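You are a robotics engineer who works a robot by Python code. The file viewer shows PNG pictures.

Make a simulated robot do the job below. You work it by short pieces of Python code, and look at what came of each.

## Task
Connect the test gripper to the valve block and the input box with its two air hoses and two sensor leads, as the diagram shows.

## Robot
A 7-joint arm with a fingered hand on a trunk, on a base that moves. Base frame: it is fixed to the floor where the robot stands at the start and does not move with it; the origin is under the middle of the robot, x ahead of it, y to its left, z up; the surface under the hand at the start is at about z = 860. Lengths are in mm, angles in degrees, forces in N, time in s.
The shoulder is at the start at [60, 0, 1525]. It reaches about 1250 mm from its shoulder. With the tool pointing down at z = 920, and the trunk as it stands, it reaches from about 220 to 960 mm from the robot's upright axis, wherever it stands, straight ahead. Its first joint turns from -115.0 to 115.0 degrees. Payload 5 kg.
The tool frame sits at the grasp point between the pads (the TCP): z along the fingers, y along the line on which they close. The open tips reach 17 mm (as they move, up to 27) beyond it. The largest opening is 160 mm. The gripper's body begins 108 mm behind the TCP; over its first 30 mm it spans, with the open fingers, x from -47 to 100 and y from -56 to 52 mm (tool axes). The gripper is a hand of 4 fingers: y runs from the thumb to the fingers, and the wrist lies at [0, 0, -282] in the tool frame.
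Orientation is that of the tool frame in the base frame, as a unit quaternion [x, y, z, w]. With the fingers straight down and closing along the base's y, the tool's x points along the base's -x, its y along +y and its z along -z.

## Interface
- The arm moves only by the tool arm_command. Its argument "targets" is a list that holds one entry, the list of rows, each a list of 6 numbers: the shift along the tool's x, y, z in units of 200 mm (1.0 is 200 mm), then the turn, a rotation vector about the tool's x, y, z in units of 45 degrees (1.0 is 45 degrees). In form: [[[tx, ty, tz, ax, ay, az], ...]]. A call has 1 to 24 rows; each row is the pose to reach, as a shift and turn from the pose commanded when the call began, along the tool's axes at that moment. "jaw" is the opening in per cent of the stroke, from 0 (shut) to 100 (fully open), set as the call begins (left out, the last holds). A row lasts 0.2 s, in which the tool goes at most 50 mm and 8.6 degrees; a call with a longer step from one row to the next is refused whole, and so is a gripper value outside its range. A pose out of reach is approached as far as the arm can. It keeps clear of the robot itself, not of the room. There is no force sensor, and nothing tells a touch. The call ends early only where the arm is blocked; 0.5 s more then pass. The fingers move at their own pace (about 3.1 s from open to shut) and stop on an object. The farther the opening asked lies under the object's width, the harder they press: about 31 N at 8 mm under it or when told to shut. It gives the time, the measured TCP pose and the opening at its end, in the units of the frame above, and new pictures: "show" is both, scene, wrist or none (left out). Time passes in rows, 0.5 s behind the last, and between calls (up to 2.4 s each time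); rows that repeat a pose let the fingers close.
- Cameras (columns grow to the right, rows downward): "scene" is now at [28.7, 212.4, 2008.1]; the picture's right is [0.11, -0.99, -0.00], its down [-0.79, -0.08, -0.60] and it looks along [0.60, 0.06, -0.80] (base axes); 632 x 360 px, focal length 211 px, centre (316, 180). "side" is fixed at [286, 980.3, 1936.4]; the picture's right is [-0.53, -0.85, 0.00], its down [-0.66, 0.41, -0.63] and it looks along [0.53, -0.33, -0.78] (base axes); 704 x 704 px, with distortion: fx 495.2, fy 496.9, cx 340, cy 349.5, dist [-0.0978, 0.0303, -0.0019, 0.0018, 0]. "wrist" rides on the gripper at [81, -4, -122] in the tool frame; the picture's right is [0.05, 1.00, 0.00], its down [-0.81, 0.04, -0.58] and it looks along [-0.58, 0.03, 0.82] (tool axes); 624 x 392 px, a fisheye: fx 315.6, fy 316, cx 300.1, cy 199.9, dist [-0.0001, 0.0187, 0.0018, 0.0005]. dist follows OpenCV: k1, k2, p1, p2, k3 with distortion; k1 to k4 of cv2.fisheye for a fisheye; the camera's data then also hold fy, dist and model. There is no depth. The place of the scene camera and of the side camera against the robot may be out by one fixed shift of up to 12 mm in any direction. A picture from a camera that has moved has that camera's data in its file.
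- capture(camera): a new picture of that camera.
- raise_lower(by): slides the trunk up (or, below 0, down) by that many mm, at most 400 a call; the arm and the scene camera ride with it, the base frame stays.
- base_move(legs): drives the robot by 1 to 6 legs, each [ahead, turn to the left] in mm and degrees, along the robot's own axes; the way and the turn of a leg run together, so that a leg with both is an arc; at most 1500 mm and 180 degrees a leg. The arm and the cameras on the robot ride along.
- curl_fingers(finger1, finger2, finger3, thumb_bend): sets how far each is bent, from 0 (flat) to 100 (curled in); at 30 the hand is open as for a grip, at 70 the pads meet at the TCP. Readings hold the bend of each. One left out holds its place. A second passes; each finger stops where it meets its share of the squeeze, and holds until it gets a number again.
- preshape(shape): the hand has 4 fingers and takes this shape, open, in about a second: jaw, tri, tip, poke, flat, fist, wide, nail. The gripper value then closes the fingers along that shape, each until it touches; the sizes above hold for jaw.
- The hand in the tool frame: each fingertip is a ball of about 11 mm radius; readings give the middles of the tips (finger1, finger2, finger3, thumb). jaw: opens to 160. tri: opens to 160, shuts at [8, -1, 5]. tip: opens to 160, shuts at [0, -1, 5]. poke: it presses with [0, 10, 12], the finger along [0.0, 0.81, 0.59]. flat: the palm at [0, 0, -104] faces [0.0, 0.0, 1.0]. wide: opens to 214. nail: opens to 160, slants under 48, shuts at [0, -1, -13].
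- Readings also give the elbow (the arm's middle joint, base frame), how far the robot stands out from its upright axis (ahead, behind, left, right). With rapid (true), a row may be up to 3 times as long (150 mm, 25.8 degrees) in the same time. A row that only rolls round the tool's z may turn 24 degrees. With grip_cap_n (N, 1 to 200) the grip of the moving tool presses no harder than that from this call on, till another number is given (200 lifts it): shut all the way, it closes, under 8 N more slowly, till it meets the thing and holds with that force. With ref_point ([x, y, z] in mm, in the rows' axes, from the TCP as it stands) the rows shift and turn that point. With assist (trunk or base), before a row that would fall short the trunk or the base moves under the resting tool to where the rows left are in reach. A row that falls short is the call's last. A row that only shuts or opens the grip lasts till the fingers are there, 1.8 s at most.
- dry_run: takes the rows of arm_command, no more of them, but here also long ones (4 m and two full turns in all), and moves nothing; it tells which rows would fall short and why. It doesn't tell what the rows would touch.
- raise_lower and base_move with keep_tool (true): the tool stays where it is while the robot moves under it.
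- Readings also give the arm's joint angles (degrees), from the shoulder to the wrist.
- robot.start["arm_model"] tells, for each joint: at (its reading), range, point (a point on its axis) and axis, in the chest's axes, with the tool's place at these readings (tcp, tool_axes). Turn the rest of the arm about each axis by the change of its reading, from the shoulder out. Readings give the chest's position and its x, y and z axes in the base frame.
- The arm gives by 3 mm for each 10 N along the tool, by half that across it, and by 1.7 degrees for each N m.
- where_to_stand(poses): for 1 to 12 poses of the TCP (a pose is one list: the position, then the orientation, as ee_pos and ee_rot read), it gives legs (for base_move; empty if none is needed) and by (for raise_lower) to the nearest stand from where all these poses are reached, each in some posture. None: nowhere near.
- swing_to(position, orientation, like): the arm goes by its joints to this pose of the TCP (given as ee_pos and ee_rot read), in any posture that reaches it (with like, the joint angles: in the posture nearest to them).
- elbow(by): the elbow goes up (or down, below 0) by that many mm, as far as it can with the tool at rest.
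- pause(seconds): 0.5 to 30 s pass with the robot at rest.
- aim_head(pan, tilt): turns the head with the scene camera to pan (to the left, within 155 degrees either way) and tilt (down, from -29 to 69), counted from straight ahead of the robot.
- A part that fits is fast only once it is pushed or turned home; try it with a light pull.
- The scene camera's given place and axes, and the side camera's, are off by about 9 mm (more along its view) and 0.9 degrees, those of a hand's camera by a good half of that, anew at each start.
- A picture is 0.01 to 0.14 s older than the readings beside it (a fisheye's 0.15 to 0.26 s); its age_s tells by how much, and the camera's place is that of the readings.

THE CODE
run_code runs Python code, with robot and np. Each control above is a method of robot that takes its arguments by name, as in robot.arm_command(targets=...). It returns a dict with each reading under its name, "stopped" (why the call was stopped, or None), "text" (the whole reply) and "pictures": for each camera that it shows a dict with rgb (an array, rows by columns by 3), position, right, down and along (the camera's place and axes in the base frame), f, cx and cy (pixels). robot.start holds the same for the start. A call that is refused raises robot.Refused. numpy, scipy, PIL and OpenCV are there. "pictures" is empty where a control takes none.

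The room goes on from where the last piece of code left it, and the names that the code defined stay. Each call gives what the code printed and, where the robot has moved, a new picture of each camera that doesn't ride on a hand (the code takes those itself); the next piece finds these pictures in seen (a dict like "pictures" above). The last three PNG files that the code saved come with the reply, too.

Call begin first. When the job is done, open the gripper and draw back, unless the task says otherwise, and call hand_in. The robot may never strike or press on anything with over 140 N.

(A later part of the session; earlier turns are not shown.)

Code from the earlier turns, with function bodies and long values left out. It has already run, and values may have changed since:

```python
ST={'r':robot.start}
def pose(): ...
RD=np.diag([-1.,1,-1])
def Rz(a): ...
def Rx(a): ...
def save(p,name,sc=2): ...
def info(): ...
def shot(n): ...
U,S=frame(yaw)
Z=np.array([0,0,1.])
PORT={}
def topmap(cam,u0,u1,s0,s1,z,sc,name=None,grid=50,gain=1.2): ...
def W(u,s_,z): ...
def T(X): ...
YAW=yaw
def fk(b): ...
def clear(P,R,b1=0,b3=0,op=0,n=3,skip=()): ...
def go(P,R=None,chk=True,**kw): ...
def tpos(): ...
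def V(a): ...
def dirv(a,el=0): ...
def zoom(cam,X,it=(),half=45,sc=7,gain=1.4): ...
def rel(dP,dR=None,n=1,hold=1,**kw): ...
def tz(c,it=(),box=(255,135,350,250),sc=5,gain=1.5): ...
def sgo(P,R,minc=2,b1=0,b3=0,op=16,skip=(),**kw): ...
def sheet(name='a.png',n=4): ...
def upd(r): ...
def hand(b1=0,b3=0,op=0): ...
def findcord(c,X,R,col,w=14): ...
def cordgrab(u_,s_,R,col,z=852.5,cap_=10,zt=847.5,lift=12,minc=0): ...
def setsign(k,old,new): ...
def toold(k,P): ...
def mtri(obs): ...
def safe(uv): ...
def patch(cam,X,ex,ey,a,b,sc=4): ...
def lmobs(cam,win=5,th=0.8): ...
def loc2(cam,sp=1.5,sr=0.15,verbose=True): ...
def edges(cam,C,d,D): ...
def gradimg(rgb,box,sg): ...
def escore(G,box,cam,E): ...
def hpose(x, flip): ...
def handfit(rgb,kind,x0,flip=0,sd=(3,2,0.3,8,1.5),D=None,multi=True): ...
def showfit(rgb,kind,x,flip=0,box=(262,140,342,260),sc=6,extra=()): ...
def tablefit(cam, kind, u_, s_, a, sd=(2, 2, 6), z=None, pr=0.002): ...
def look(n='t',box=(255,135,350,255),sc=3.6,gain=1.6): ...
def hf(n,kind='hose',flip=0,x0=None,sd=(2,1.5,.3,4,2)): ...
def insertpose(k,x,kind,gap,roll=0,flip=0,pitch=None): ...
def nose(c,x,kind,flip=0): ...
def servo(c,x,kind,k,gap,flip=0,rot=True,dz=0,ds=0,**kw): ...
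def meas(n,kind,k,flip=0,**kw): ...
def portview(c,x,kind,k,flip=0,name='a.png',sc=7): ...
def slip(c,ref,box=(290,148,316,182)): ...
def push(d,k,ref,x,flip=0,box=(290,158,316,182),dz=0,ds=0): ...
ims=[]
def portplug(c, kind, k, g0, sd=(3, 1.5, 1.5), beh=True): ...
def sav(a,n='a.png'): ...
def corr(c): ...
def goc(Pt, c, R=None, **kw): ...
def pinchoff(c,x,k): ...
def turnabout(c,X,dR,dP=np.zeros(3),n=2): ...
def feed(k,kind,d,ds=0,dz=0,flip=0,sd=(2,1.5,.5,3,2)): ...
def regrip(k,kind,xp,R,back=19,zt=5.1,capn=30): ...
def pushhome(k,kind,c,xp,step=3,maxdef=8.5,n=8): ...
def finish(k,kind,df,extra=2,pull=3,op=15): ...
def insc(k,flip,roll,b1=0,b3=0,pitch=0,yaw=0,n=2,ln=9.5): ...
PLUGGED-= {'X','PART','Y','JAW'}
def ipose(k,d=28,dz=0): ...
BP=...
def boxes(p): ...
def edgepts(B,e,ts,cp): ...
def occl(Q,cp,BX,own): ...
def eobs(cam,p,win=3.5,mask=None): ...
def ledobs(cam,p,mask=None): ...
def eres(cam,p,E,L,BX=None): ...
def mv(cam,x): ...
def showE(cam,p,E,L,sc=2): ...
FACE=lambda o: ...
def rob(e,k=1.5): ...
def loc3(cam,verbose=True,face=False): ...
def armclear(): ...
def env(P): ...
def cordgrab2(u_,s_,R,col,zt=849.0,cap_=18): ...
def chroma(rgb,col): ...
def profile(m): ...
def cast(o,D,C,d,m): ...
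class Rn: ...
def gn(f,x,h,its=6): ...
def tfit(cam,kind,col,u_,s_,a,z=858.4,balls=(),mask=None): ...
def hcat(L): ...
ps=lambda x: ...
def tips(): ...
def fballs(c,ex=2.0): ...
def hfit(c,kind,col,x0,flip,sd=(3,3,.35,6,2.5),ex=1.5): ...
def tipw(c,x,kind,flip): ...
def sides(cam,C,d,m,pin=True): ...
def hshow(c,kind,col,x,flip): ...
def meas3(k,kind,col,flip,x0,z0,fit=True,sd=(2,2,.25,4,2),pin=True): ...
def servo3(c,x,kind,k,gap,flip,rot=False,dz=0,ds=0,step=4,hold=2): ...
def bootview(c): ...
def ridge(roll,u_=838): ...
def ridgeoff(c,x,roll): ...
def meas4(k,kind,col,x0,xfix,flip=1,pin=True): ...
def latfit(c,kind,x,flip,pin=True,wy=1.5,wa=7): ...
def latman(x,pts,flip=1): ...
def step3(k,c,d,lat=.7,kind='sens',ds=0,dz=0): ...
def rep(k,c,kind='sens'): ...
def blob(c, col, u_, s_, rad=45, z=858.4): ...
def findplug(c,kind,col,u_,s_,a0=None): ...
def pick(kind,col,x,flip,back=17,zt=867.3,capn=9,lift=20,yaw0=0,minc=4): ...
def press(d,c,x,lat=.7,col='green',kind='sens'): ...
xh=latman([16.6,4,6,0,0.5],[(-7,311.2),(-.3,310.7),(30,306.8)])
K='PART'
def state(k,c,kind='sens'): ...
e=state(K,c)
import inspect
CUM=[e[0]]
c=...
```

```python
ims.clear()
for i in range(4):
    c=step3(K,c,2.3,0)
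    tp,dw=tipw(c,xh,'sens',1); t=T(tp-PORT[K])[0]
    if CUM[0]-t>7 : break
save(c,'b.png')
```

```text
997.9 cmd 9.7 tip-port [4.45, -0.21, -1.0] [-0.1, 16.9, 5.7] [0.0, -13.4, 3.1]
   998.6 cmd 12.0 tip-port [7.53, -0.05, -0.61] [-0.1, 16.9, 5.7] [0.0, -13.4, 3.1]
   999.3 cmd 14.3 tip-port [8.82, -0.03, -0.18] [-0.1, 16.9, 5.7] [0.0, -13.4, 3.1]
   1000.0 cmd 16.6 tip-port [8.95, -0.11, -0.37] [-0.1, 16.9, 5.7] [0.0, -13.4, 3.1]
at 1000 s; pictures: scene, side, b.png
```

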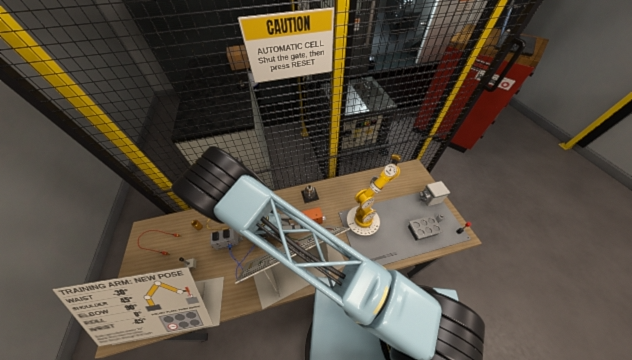

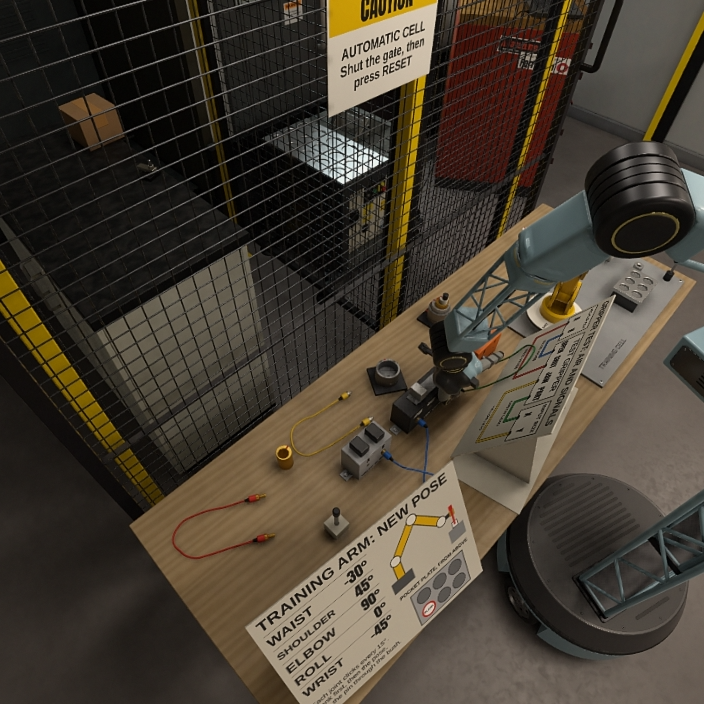

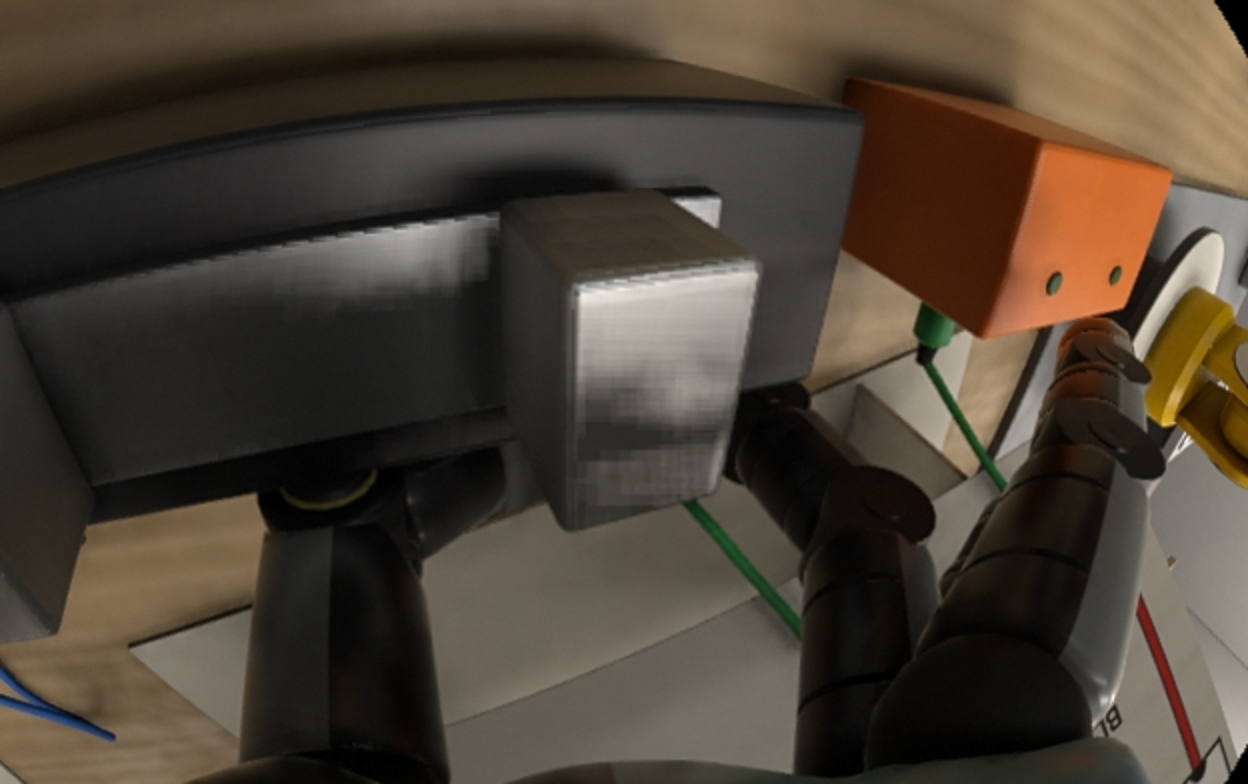

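```python
ims.clear()
for d in (-5,-3,-3,10,-7):
    c=step3(K,c,d,0)
```

```text
1000.7 cmd 11.6 tip-port [8.84, -0.09, -0.37] [-0.1, 16.9, 5.7] [0.0, -13.4, 3.1]
   1001.4 cmd 8.6 tip-port [8.48, -0.1, -0.22] [-0.1, 16.9, 5.7] [0.0, -13.4, 3.1]
   1002.1 cmd 5.6 tip-port [8.21, -0.05, -0.07] [-0.1, 16.9, 5.7] [0.0, -13.4, 3.1]
   1002.8 cmd 15.6 tip-port [8.59, -0.02, -0.22] [-0.1, 16.9, 5.7] [0.0, -13.4, 3.1]
   1003.5 cmd 8.6 tip-port [8.63, -0.06, -0.3] [-0.1, 16.9, 5.7] [0.0, -13.4, 3.1]
at 1004 s; pictures: scene, side
```

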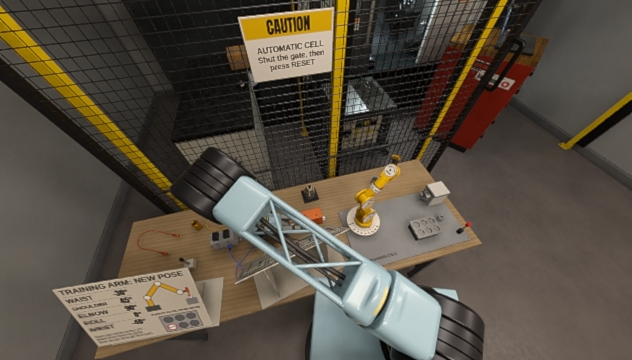

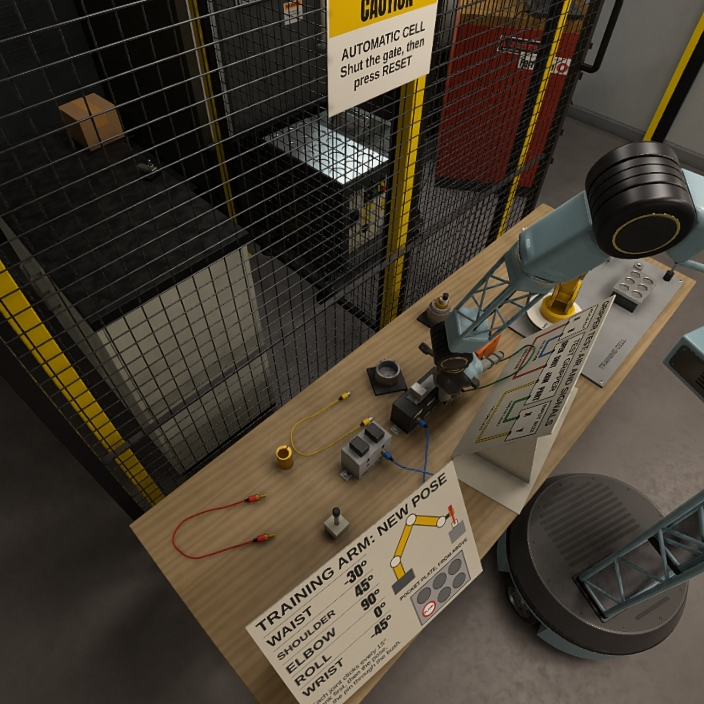

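```python
R=pose()[1]
rel(5*R[:,1],n=3,hold=2,jaw=17); c=look('r0'); 
rel(-30*R[:,2]-4*U,n=4); c=look('r1')
rel(70*Z,n=4); c=shot('r2'); save(c,'b.png'); PLUGGED.add('PART'); info(); print(tpos())
```

```text
r0 1005.0 [792.1 168.4 898.3] 29.0 [0.0, 24.0, 6.5] [0.1, -27.3, 3.8] [1.0, 63.0, 0.0, 62.0]
r1 1006.2 [787.1 179.3 927.1] 27.8 [0.0, 24.0, 6.5] [0.3, -26.1, 4.0] [1.0, 63.0, 0.0, 63.0]
pos [730.6, 346.9, 996.9] rot [0.977, 0.103, 0.019, 0.186] w 27.8 J [-67.8, 55.4, -14.5, 104.1, -8.2, 35.3, 135.7] elbow [513.1, 333.8, 1665.5] base [226.6, -25.0, -7.0] chest [229.7, -30.8, 1415.7]
[788.6 179.3 996.9]
at 1007 s; pictures: scene, side, b.png
```

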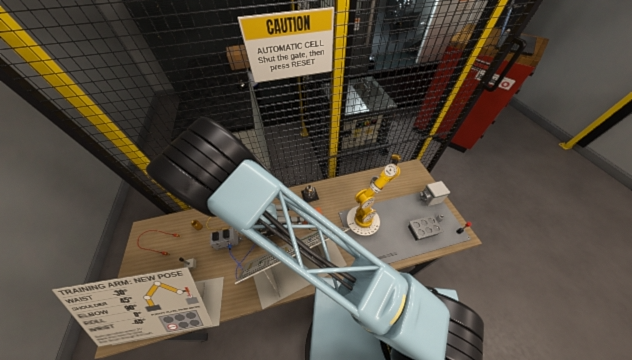

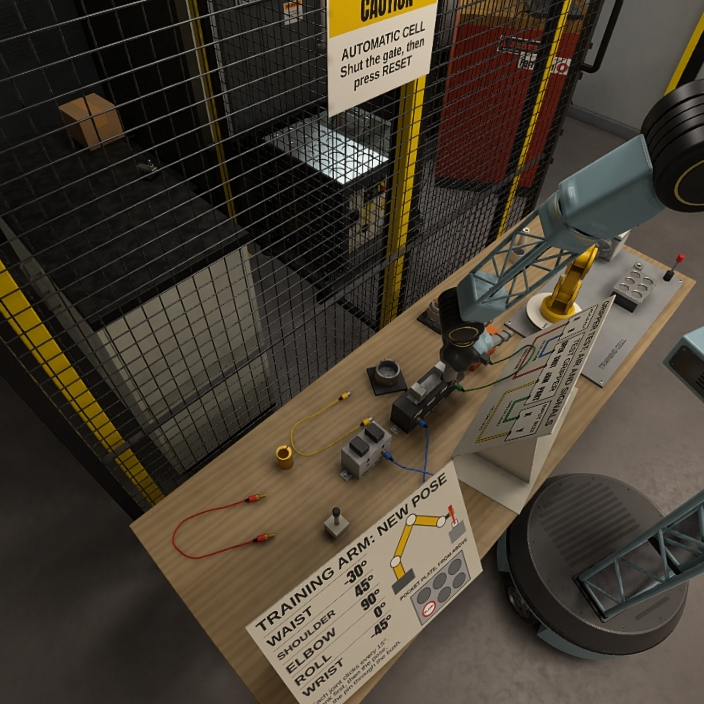

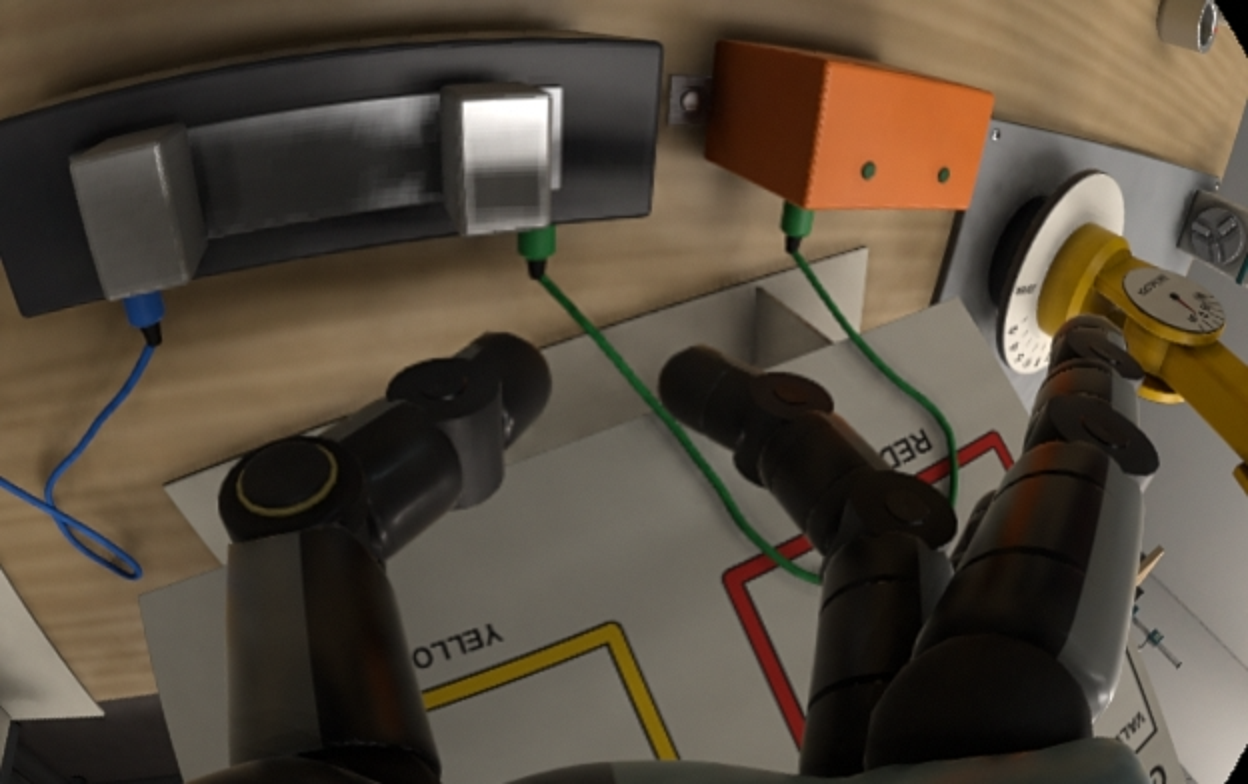

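```python
sgo(W(830,160,1080),V(-180),op=8)
sgo(W(830,150,1080),V(-90),op=8)
sgo(W(800,145,1000),V(-90),op=8,hold=2); c=shot('v'); save(c,'b.png'); info()
sav(hcat([zoom(c,PORT['PART']-10*U,half=30,sc=9,gain=2.2),zoom(c,PORT['X']-10*U,half=30,sc=9,gain=1.6)]))
```

```text
pos [750.3, 317.4, 1000.8] rot [0.628, 0.778, 0.001, -0.002] w 27.8 J [-31.8, 50.2, 15.8, 114.0, -35.9, 20.5, 56.6] elbow [656.3, 145.0, 1702.6] base [226.6, -25.0, -7.0] chest [230.0, -29.3, 1414.2]
at 1013 s; pictures: scene, side, b.png, a.png
```

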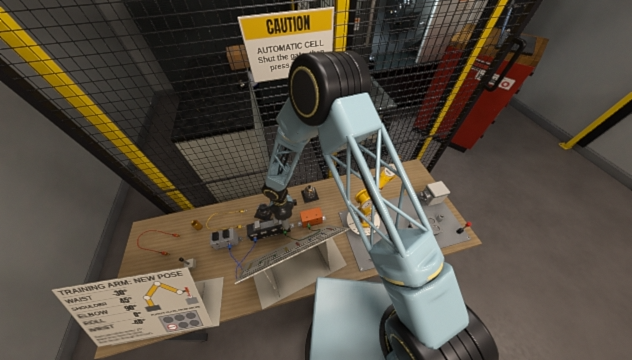

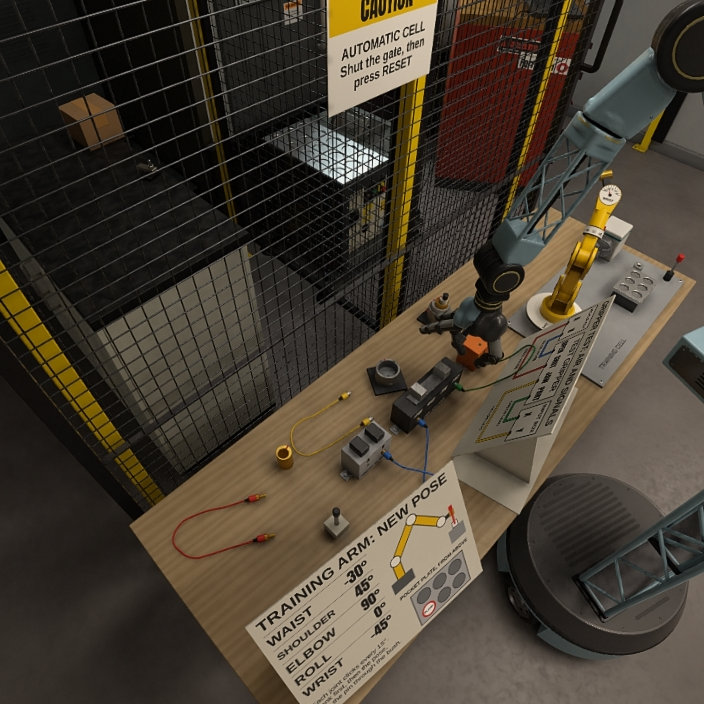

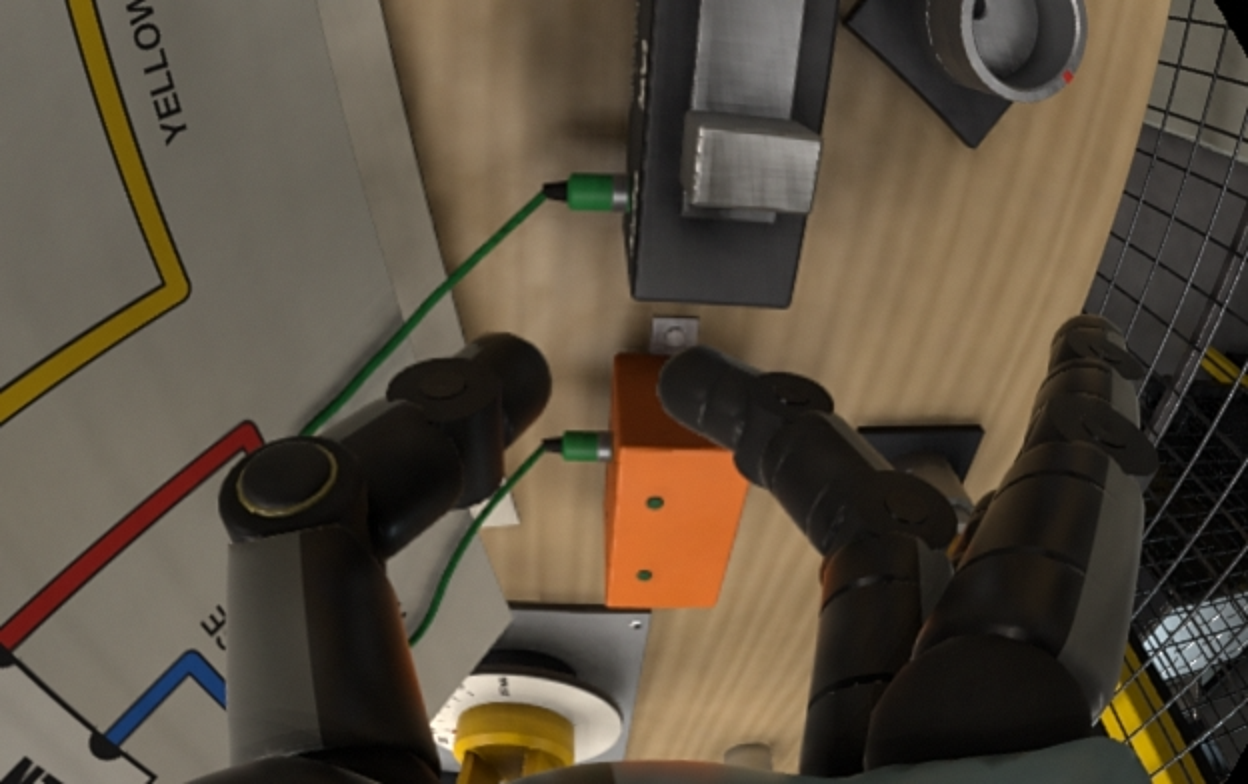

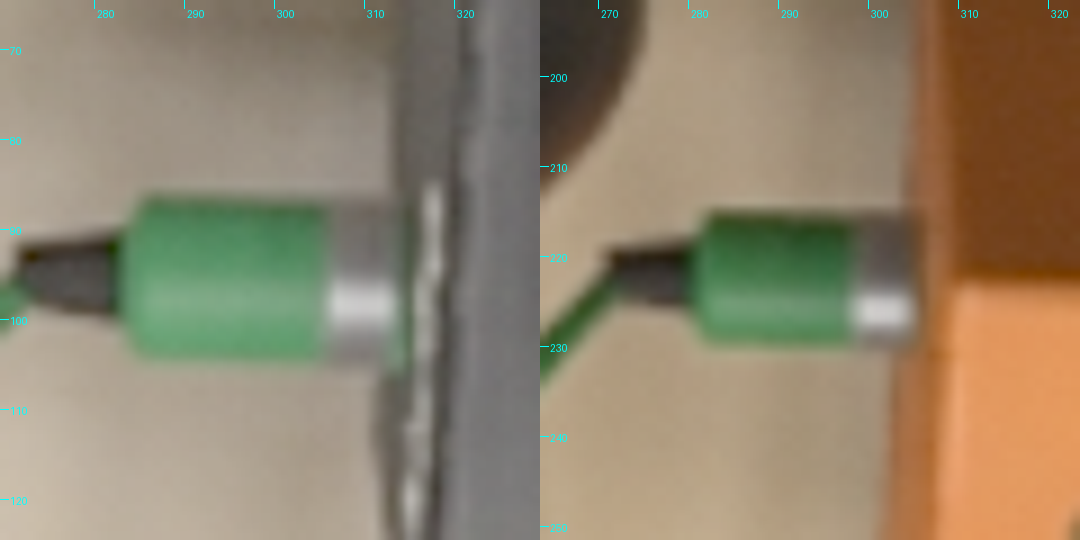

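```python
sgo(W(900,200,1080),V(-90),op=8)
sgo(W(960,370,1030),V(-90),op=8,hold=2); c=shot('v'); save(c,'b.png'); info()
x1,im1=findplug(c,'sens','yellow',1002,380,-97); x2,im2=findplug(c,'sens','yellow',905,397,-97); print(x1,x2); sav(hcat([im1,im2]))
for x in (x1,x2):
    for flip in (0,1):
        R=V(x[2]-180*flip); P=W(x[0],x[1],867.3)-2.5*dirv(x[2]); print(x.round(0),flip,clear(P,R,op=8,n=4))
for k in ('JAW','Y','SHUT','A'):
    for flip in (0,1):
        print(k,flip,max([(insc(k,flip,r)[0][0],r,insc(k,flip,r)) for r in range(-25,30,3)]))
```

```text
pos [858.3, 571.7, 1029.7] rot [0.624, 0.781, 0.001, 0.002] w 27.8 J [-41.3, 66.1, 24.1, 69.6, -29.3, 50.1, 51.3] elbow [668.9, 240.7, 1578.0] base [226.6, -25.0, -7.0] chest [231.4, -30.7, 1411.5]
tfit [1001.44, 379.79, -98.63] 4.4
tfit [907.47, 395.45, -101.32] 6.9
[1001.4  379.8  -98.6] [ 907.5  395.4 -101.3]
[1001.  380.  -99.] 0 [(20.0, 'table', 'f2'), (46.1, 'cup', 'f2'), (63.1, 'valve', 'th'), (71.9, 'grip', 'th')]
[1001.  380.  -99.] 1 [(-0.8, 'valve', 'f3'), (14.2, 'grip', 'f1'), (20.0, 'table', 'f2'), (32.7, 'sol', 'f3')]
[ 907.  395. -101.] 0 [(-10.8, 'valve', 'th'), (4.6, 'sol', 'th'), (20.0, 'table', 'f2'), (21.4, 'cup', 'f3')]
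[ 907.  395. -101.] 1 [(-21.9, 'sol', 'f3'), (-19.7, 'valve', 'f3'), (-11.1, 'plugB', 'f3'), (20.0, 'table', 'f2')]
JAW 0 (-6.1, 17, [(-6.1, 'plugPART', 'th'), (-5.6, 'jaws', 'f3')])
JAW 1 (9.7, 23, [(9.7, 'jaws', 'palm'), (10.7, 'plugPART', 'f2')])
Y 0 (-15.3, -16, [(-15.3, 'sign', 'cam'), (-11.9, 'plugX', 'f2')])
Y 1 (7.2, -16, [(7.2, 'plugX', 'th'), (9.4, 'sign', 'f2')])
SHUT 0 (9.6, 20, [(9.6, 'plugOPEN', 'f2'), (11.8, 'sign', 'cam')])
SHUT 1 (-6.2, 17, [(-6.2, 'plugOPEN', 'th'), (-5.6, 'jaws', 'f1')])
A 0 (1.7, 2, [(1.7, 'plugB', 'th'), (2.6, 'lever', 'f1')])
A 1 (12.4, 29, [(12.4, 'plugB', 'f2'), (17.6, 'sol', 'f2')])
at 1016 s; pictures: scene, side, b.png, a.png
```

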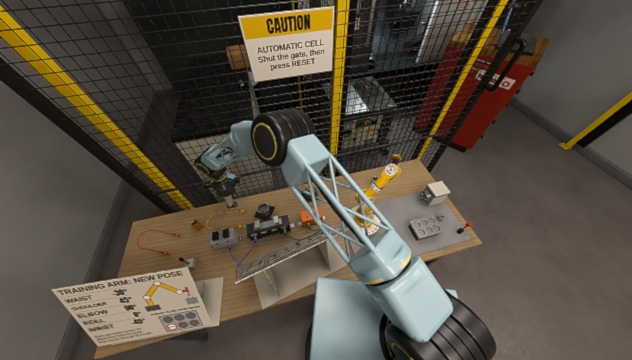

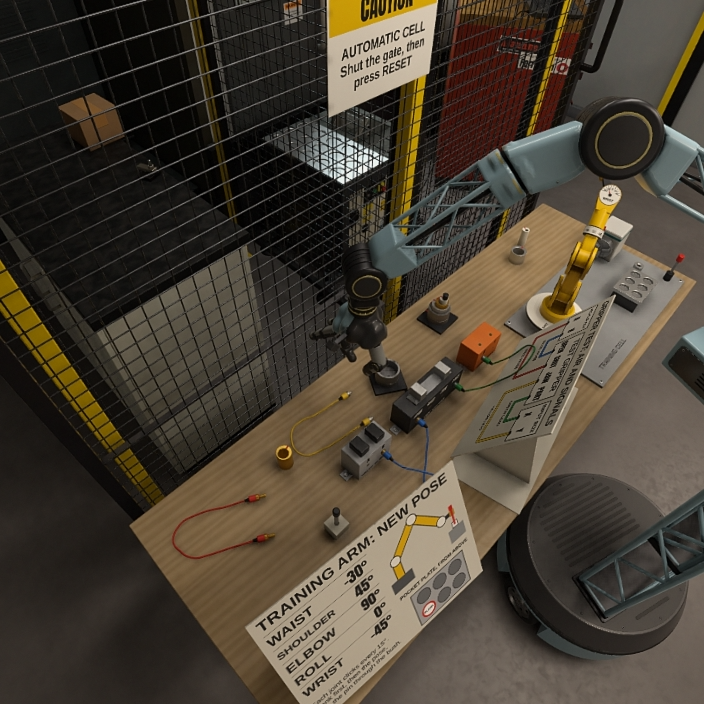

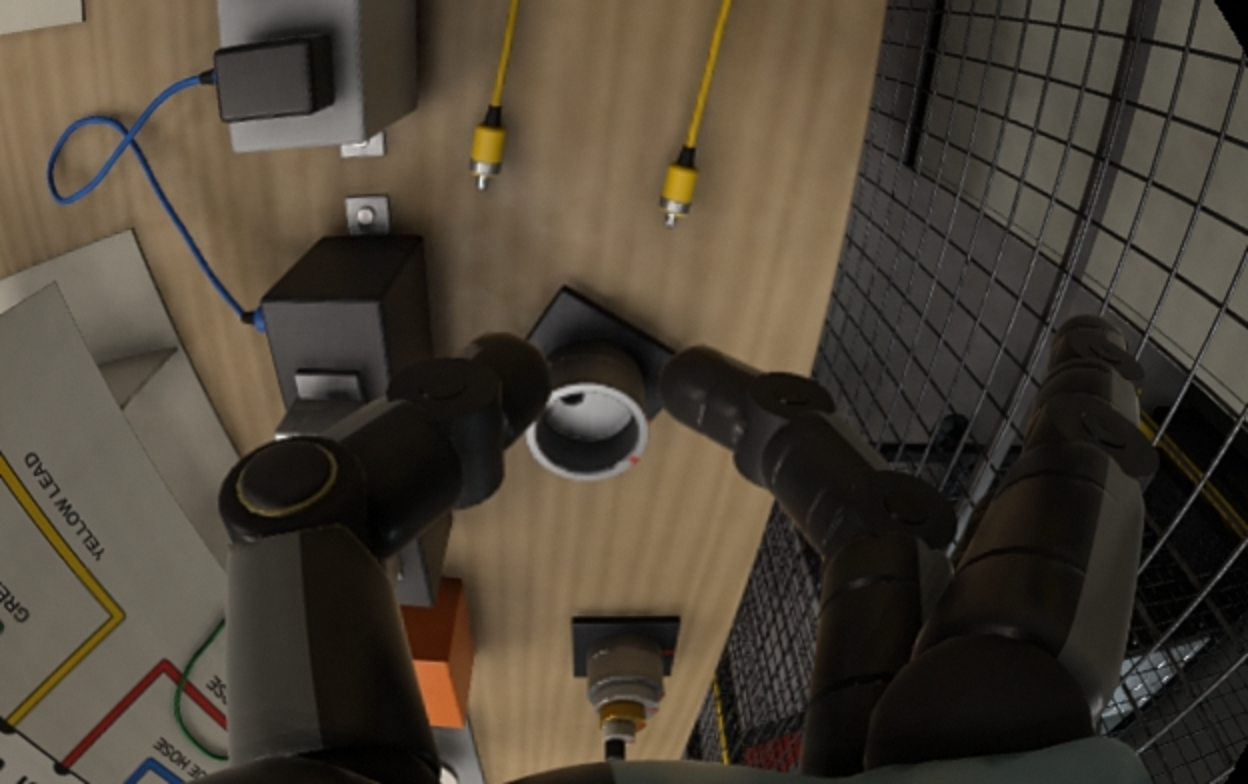

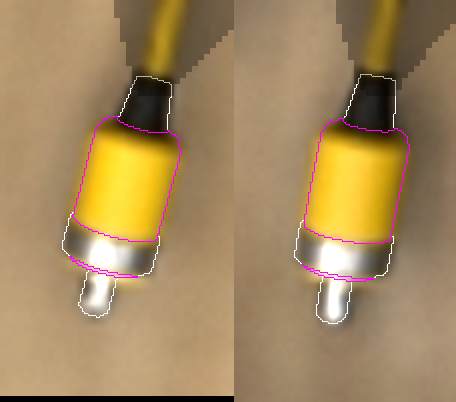

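```python
x=x1
for roll in (0,3,5):
    for du in (0,4,8):
        R=V(x[2]+180)@Rx(-roll) if False else Rz(YAW+x[2]+180)@Rx(roll)@RD
        P=W(x[0]+du,x[1],867.3)-2.5*dirv(x[2]); print(roll,du,clear(P,R,op=8,n=2))
H,r,lab=hand(0,0,8); print([(l,H[i].round(0).tolist(),r[i]) for i,l in enumerate(lab) if l=='f3'][-6:])
print(ST['r']['fingertips'])
print([(j['range']) for j in robot.start['arm_model']['joints']] if 'joints' in robot.start['arm_model'] else robot.start['arm_model'])
sgo(W(950,480,1030),V(-90),op=8,hold=2); c=shot('v'); 
m=topmap(c,860,1100,300,660,853,3,'a.png')
```

```text
0 0 [(-0.8, 'valve', 'f3'), (14.2, 'grip', 'f1')]
0 4 [(3.2, 'valve', 'f3'), (15.0, 'grip', 'f1')]
0 8 [(7.2, 'valve', 'f3'), (16.0, 'grip', 'f1')]
3 0 [(0.2, 'valve', 'f3'), (14.3, 'grip', 'f1')]
3 4 [(4.2, 'valve', 'f3'), (15.0, 'grip', 'f1')]
3 8 [(8.2, 'valve', 'f3'), (16.2, 'grip', 'f1')]
5 0 [(1.1, 'valve', 'f3'), (14.3, 'grip', 'f1')]
5 4 [(5.1, 'valve', 'f3'), (15.1, 'grip', 'f1')]
5 8 [(9.1, 'valve', 'f3'), (16.4, 'grip', 'f1')]
[('f3', [-30.0, 111.0, -36.0], np.float64(11.0)), ('f3', [-30.0, 114.0, -32.0], np.float64(10.9)), ('f3', [-30.0, 117.0, -28.0], np.float64(10.8)), ('f3', [-30.0, 120.0, -24.0], np.float64(10.7)), ('f3', [-30.0, 123.0, -20.0], np.float64(10.6)), ('f3', [-30.0, 126.0, -16.0], np.float64(10.5))]
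[[30.6, 124.6, -14.6], [0.0, 24.0, 6.5], [-30.7, 124.6, -15.7], [0.3, -26.1, 4.0]]
{'at': [29.55, 45.9, -0.3, 95.11, 0.43, 38.96, -120.08], 'range': [[-112.0, 112.0], [-18.0, 155.0], [-147.0, 147.0], [2.0, 147.0], [-164.0, 164.0], [-115.0, 115.0], [-172.0, 172.0]], 'point': [[59.9, 0.1, -99.9], [59.9, 0.1, 0.1], [153.4, -52.9, 104.3], [397.7, -191.7, 316.5], [507.3, -254.7, 229.1], [678.0, -353.4, -14.4], [678.1, -353.3, -84.4]], 'axis': [[0.0001, -0.0001, -1.0], [0.4931, 0.87, 0.0], [0.6247, -0.3541, 0.696], [0.4963, 0.8681, -0.0038], [0.5449, -0.3149, -0.7771], [0.5014, 0.8652, 0.0009], [0.001, 0.0005, -1.0]], 'slides': [False, False, False, False, False, False, False], 'tcp': [678.3, -353.2, -296.1], 'tool_axes': [[-1.0, 0.0002, -0.001], [0.0002, 1.0, 0.0005], [0.001, 0.0005, -1.0]]}
at 1018 s; pictures: scene, side, a.png
```

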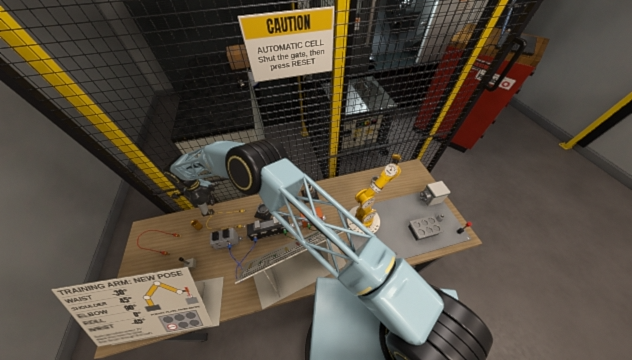

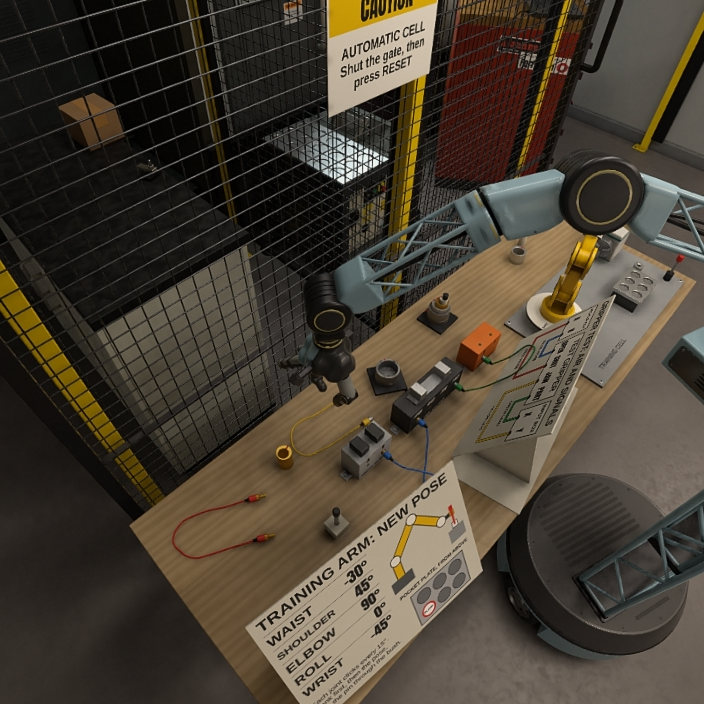

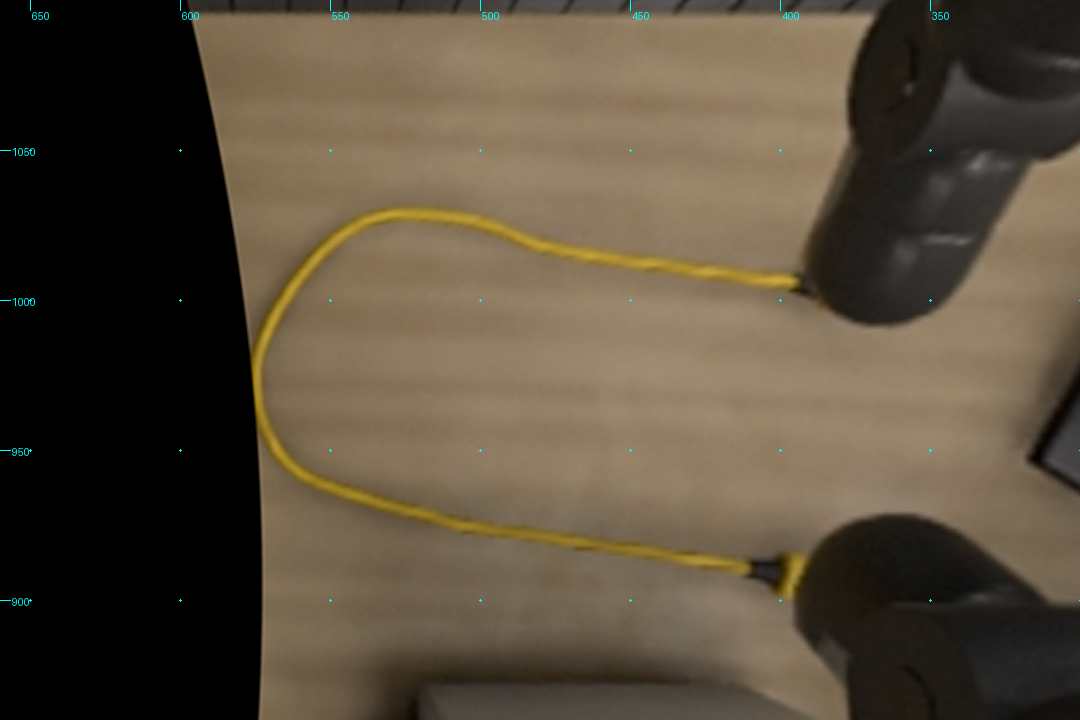

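```python
ims.clear()
sgo(W(1000,400,1020),V(0),op=8,jaw=21)
x=x1; R=V(x[2]+180)
Pk=lambda x,R:W(x[0],x[1],867.3)-2.5*dirv(x[2])-R@np.array([0,-1,0])
sgo(Pk(x,R)-R[:,1]*7+120*Z,R,op=13); info()
sgo(Pk(x,R)-R[:,1]*7+30*Z,R,op=13,hold=2); c=shot('pk'); x,im=tfit(c,'sens','yellow',*x,balls=fballs(c)); print(armclear()); save(c,'b.png'); sav(im)
print(clear(Pk(x,R)-R[:,1]*6,R,op=13))
```

```text
pos [899.9, 591.1, 987.5] rot [0.73, -0.683, -0.001, 0.002] w 33.2 J [-33.1, 82.2, 49.7, 55.4, -57.6, 63.6, -113.7] elbow [725.8, 208.9, 1453.4] base [226.6, -25.0, -7.0] chest [230.3, -30.1, 1415.8]
tfit [998.23, 382.33, -98.57] 14.9
[(146.0, 'sign'), (168.0, 'fence')]
[(1.0, 'valve', 'f3'), (16.3, 'grip', 'f1'), (19.3, 'table', 'f2')]
at 1025 s; pictures: scene, side, b.png, a.png
```

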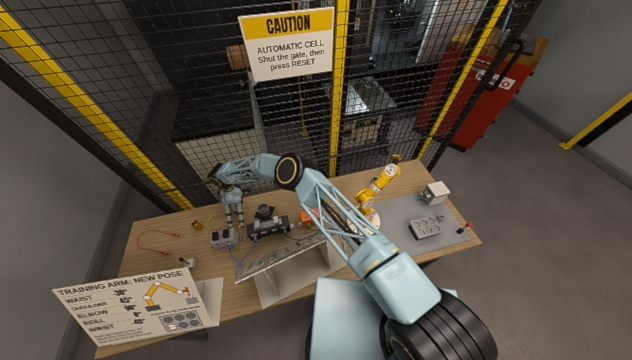

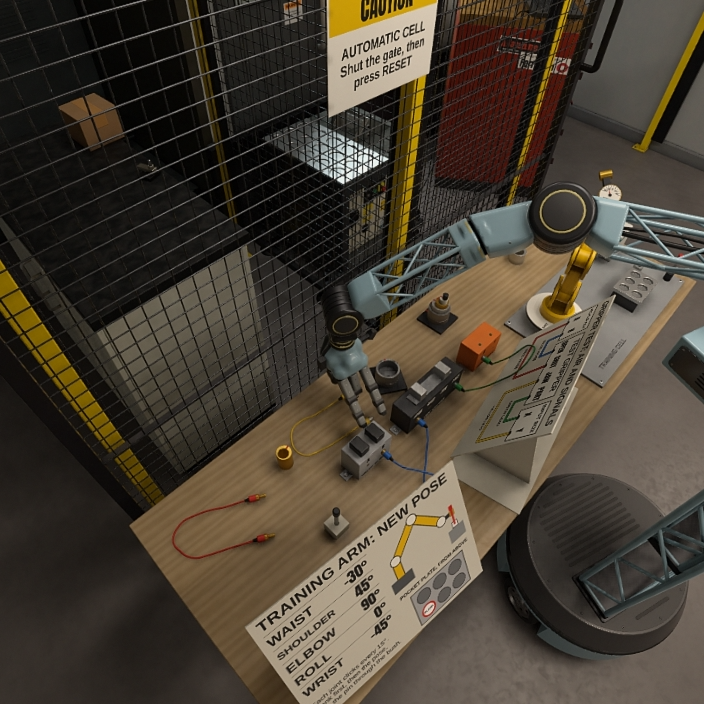

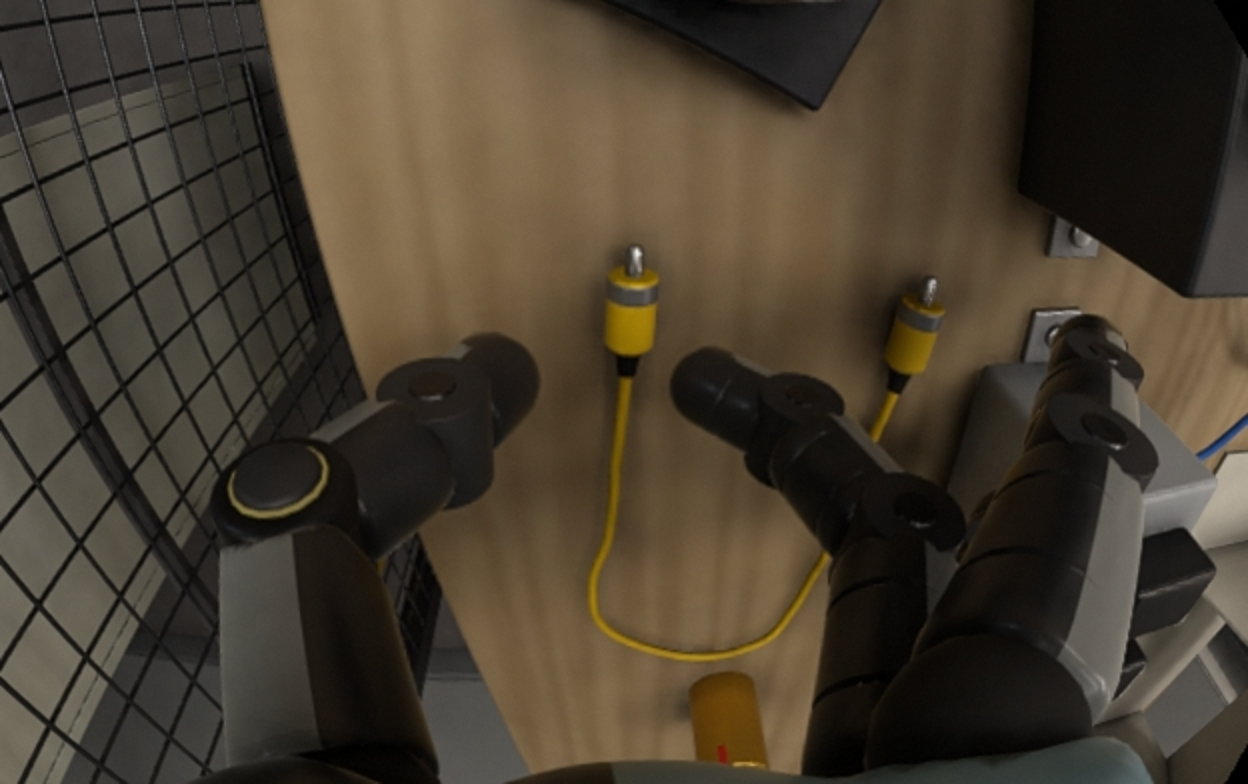

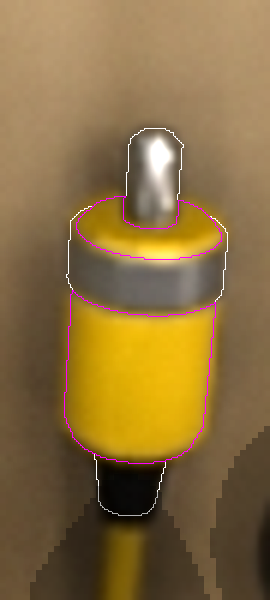

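```python
ims.clear()
P=Pk(x,R)-R[:,1]*8; go(P,R,step=10,hold=1); look('n0')
rel(-R[:,1]*6,n=4,jaw=15,hold=3); look('n1')
rel(R[:,1]*2,n=1); rel(28*Z,n=3,hold=2); c=look('n2'); x,im=findplug(c,'sens','yellow',x[0]+9,x[1],x[2]); sheet(n=3); sav(im,'b.png')
R=V(x[2]+180); print(clear(Pk(x,R),R,op=8))
```

```text
n0 1026.4 [1006.9  384.8  867.9] 33.6 [0.3, 26.9, 5.5] [-0.3, -29.3, 3.8] [1.0, 62.0, 1.0, 62.0]
n1 1028.3 [1012.1  384.3  868.4] 22.6 [0.0, 21.0, 6.2] [0.0, -22.7, 3.4] [1.0, 65.0, 2.0, 64.0]
n2 1030.7 [1010.5  384.4  894.1] 23.5 [-0.2, 22.5, 6.4] [-0.2, -25.4, 3.4] [1.0, 64.0, 2.0, 64.0]
tfit [1010.07, 380.86, -95.69] 11.6
[(4.4, 'valve', 'f3'), (11.0, 'grip', 'f1'), (20.0, 'table', 'f2')]
at 1031 s; pictures: scene, side, a.png, b.png
```

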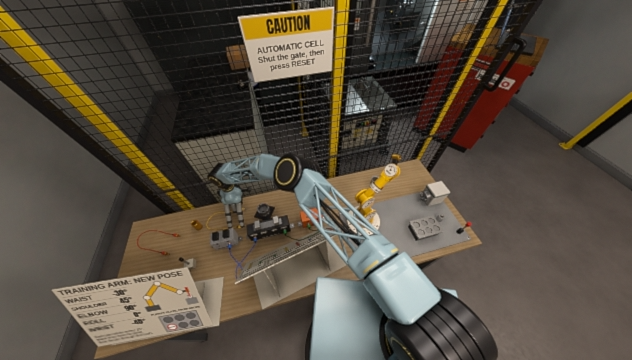

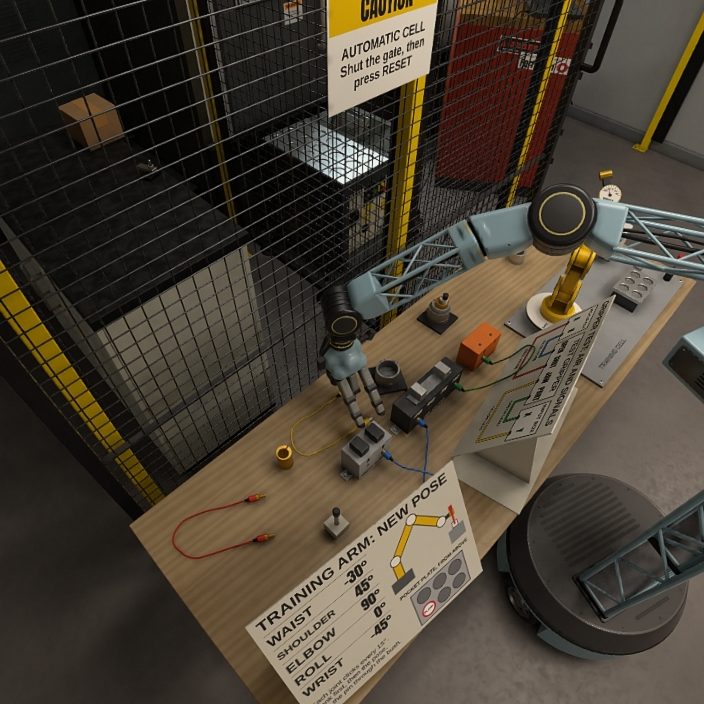

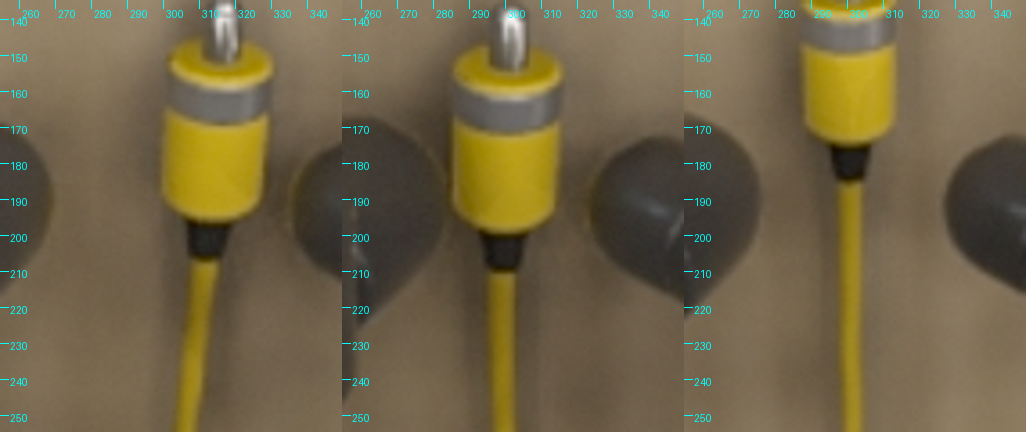

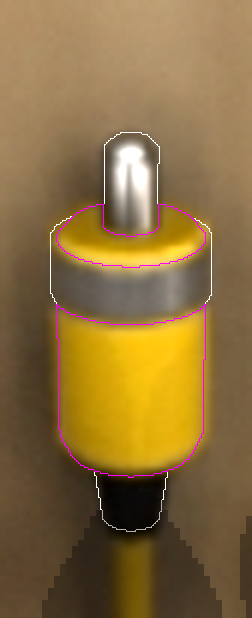

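```python
ims.clear()
c,xh=pick('sens','yellow',x,1,back=17.5,minc=2); sheet(n=3); sav(hshow(c,'sens','yellow',xh,1),'b.png'); print(xh)
```

```text
tfit [1010.44, 380.51, -95.06] 12.6
[(144.0, 'sign'), (166.0, 'fence')]
pk0 1032.6 [1009.1  384.   869.1] 23.6 [-0.2, 22.5, 6.4] [-0.2, -25.4, 3.4] [1.0, 64.0, 2.0, 64.0]
pk1 1033.9 [1011.   384.4  868.3] 7.9 [-0.1, 12.3, 5.7] [-0.8, -17.3, 4.0] [7.0, 69.0, 7.0, 67.0]
pk 1036.2 [1009.   383.7  887.6] 123.7 [-0.1, 12.3, 5.7] [-0.8, -17.3, 4.0] [7.0, 69.0, 6.0, 67.0]
   hfit [17.28, -0.68, 11.24, 0.36, 0.91] 10.3
[17.3 -0.7 11.2  0.4  0.9]
at 1036 s; pictures: scene, side, a.png, b.png
```

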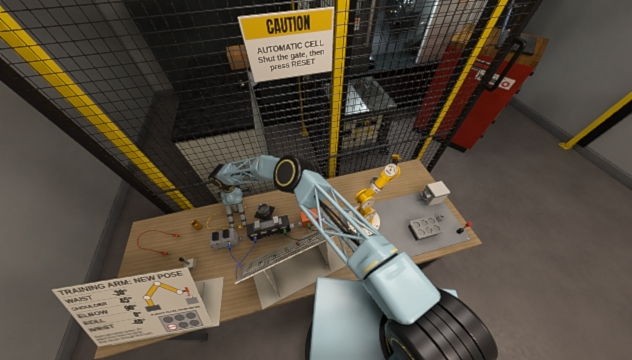

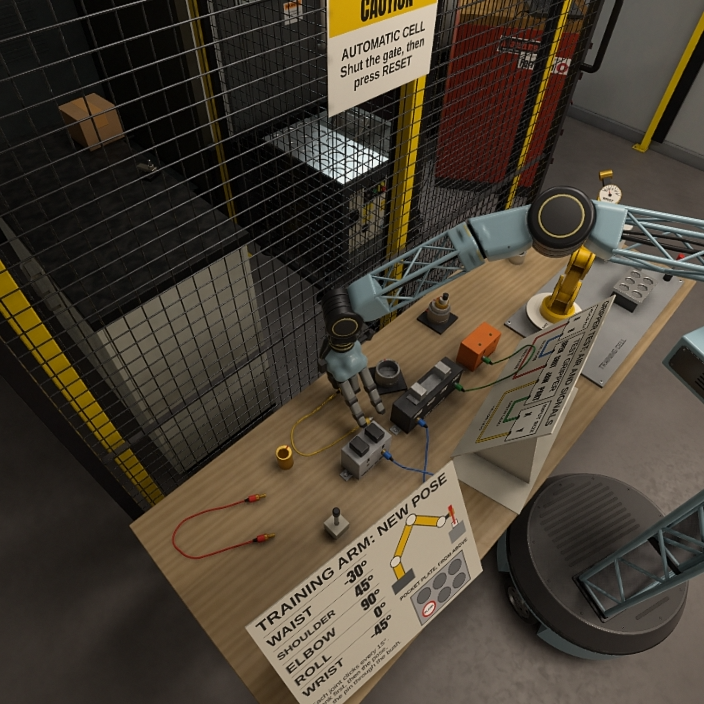

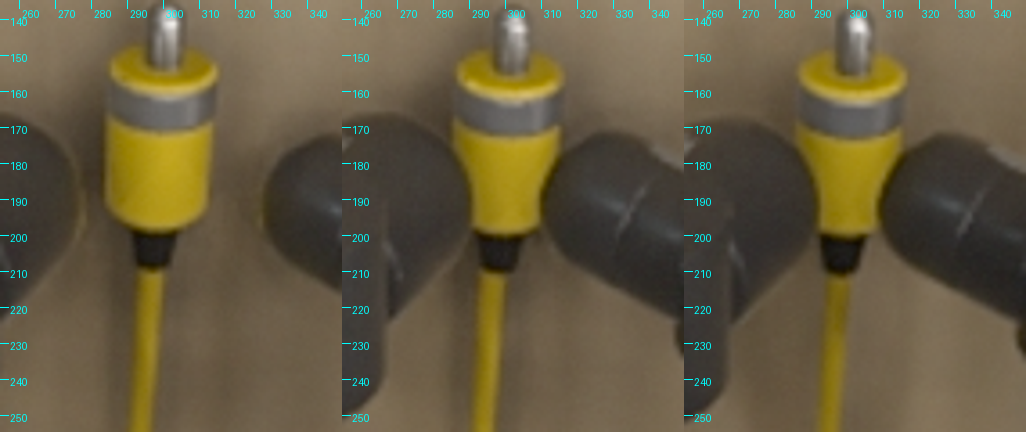

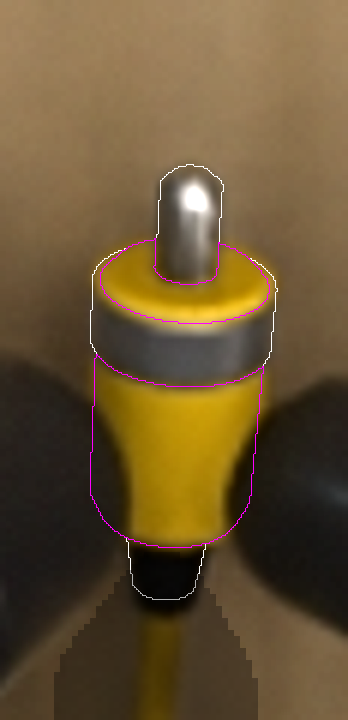

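```python
ims.clear()
sgo(W(1020,384,930),V(84),op=0,minc=2,step=15)
sgo(W(1000,360,990),V(5),op=0,step=15); look()
sgo(W(985,300,1000),V(-85),op=0,step=15); look()
sgo(W(960,230,1010),V(-170),op=0,step=15,hold=2); c=look(); save(c,'b.png'); sheet(n=3); info()
```

```text
t 1040.1 [1000.6  360.7  989.3] 123.5 [-0.1, 12.3, 5.7] [-0.8, -17.3, 4.0] [7.0, 69.0, 6.0, 67.0]
t 1044.3 [ 983.3  299.  1000.6] 123.4 [-0.1, 12.3, 5.7] [-0.8, -17.3, 4.0] [7.0, 69.0, 6.0, 67.0]
go: off by [ 3.   1.4 -1.2]
t 1049.0 [ 962.2  231.3 1008.7] 123.4 [-0.1, 12.3, 5.7] [-0.8, -17.3, 4.0] [7.0, 69.0, 6.0, 67.0]
pos [889.8, 435.1, 1008.8] rot [0.98, 0.199, 0.002, 0.001] w 123.4 J [-42.8, 58.8, 4.5, 84.1, -6.7, 37.2, 110.2] elbow [652.4, 224.6, 1632.8] base [226.6, -25.0, -7.0] chest [230.8, -29.7, 1409.3]
at 1050 s; pictures: scene, side, b.png, a.png
```

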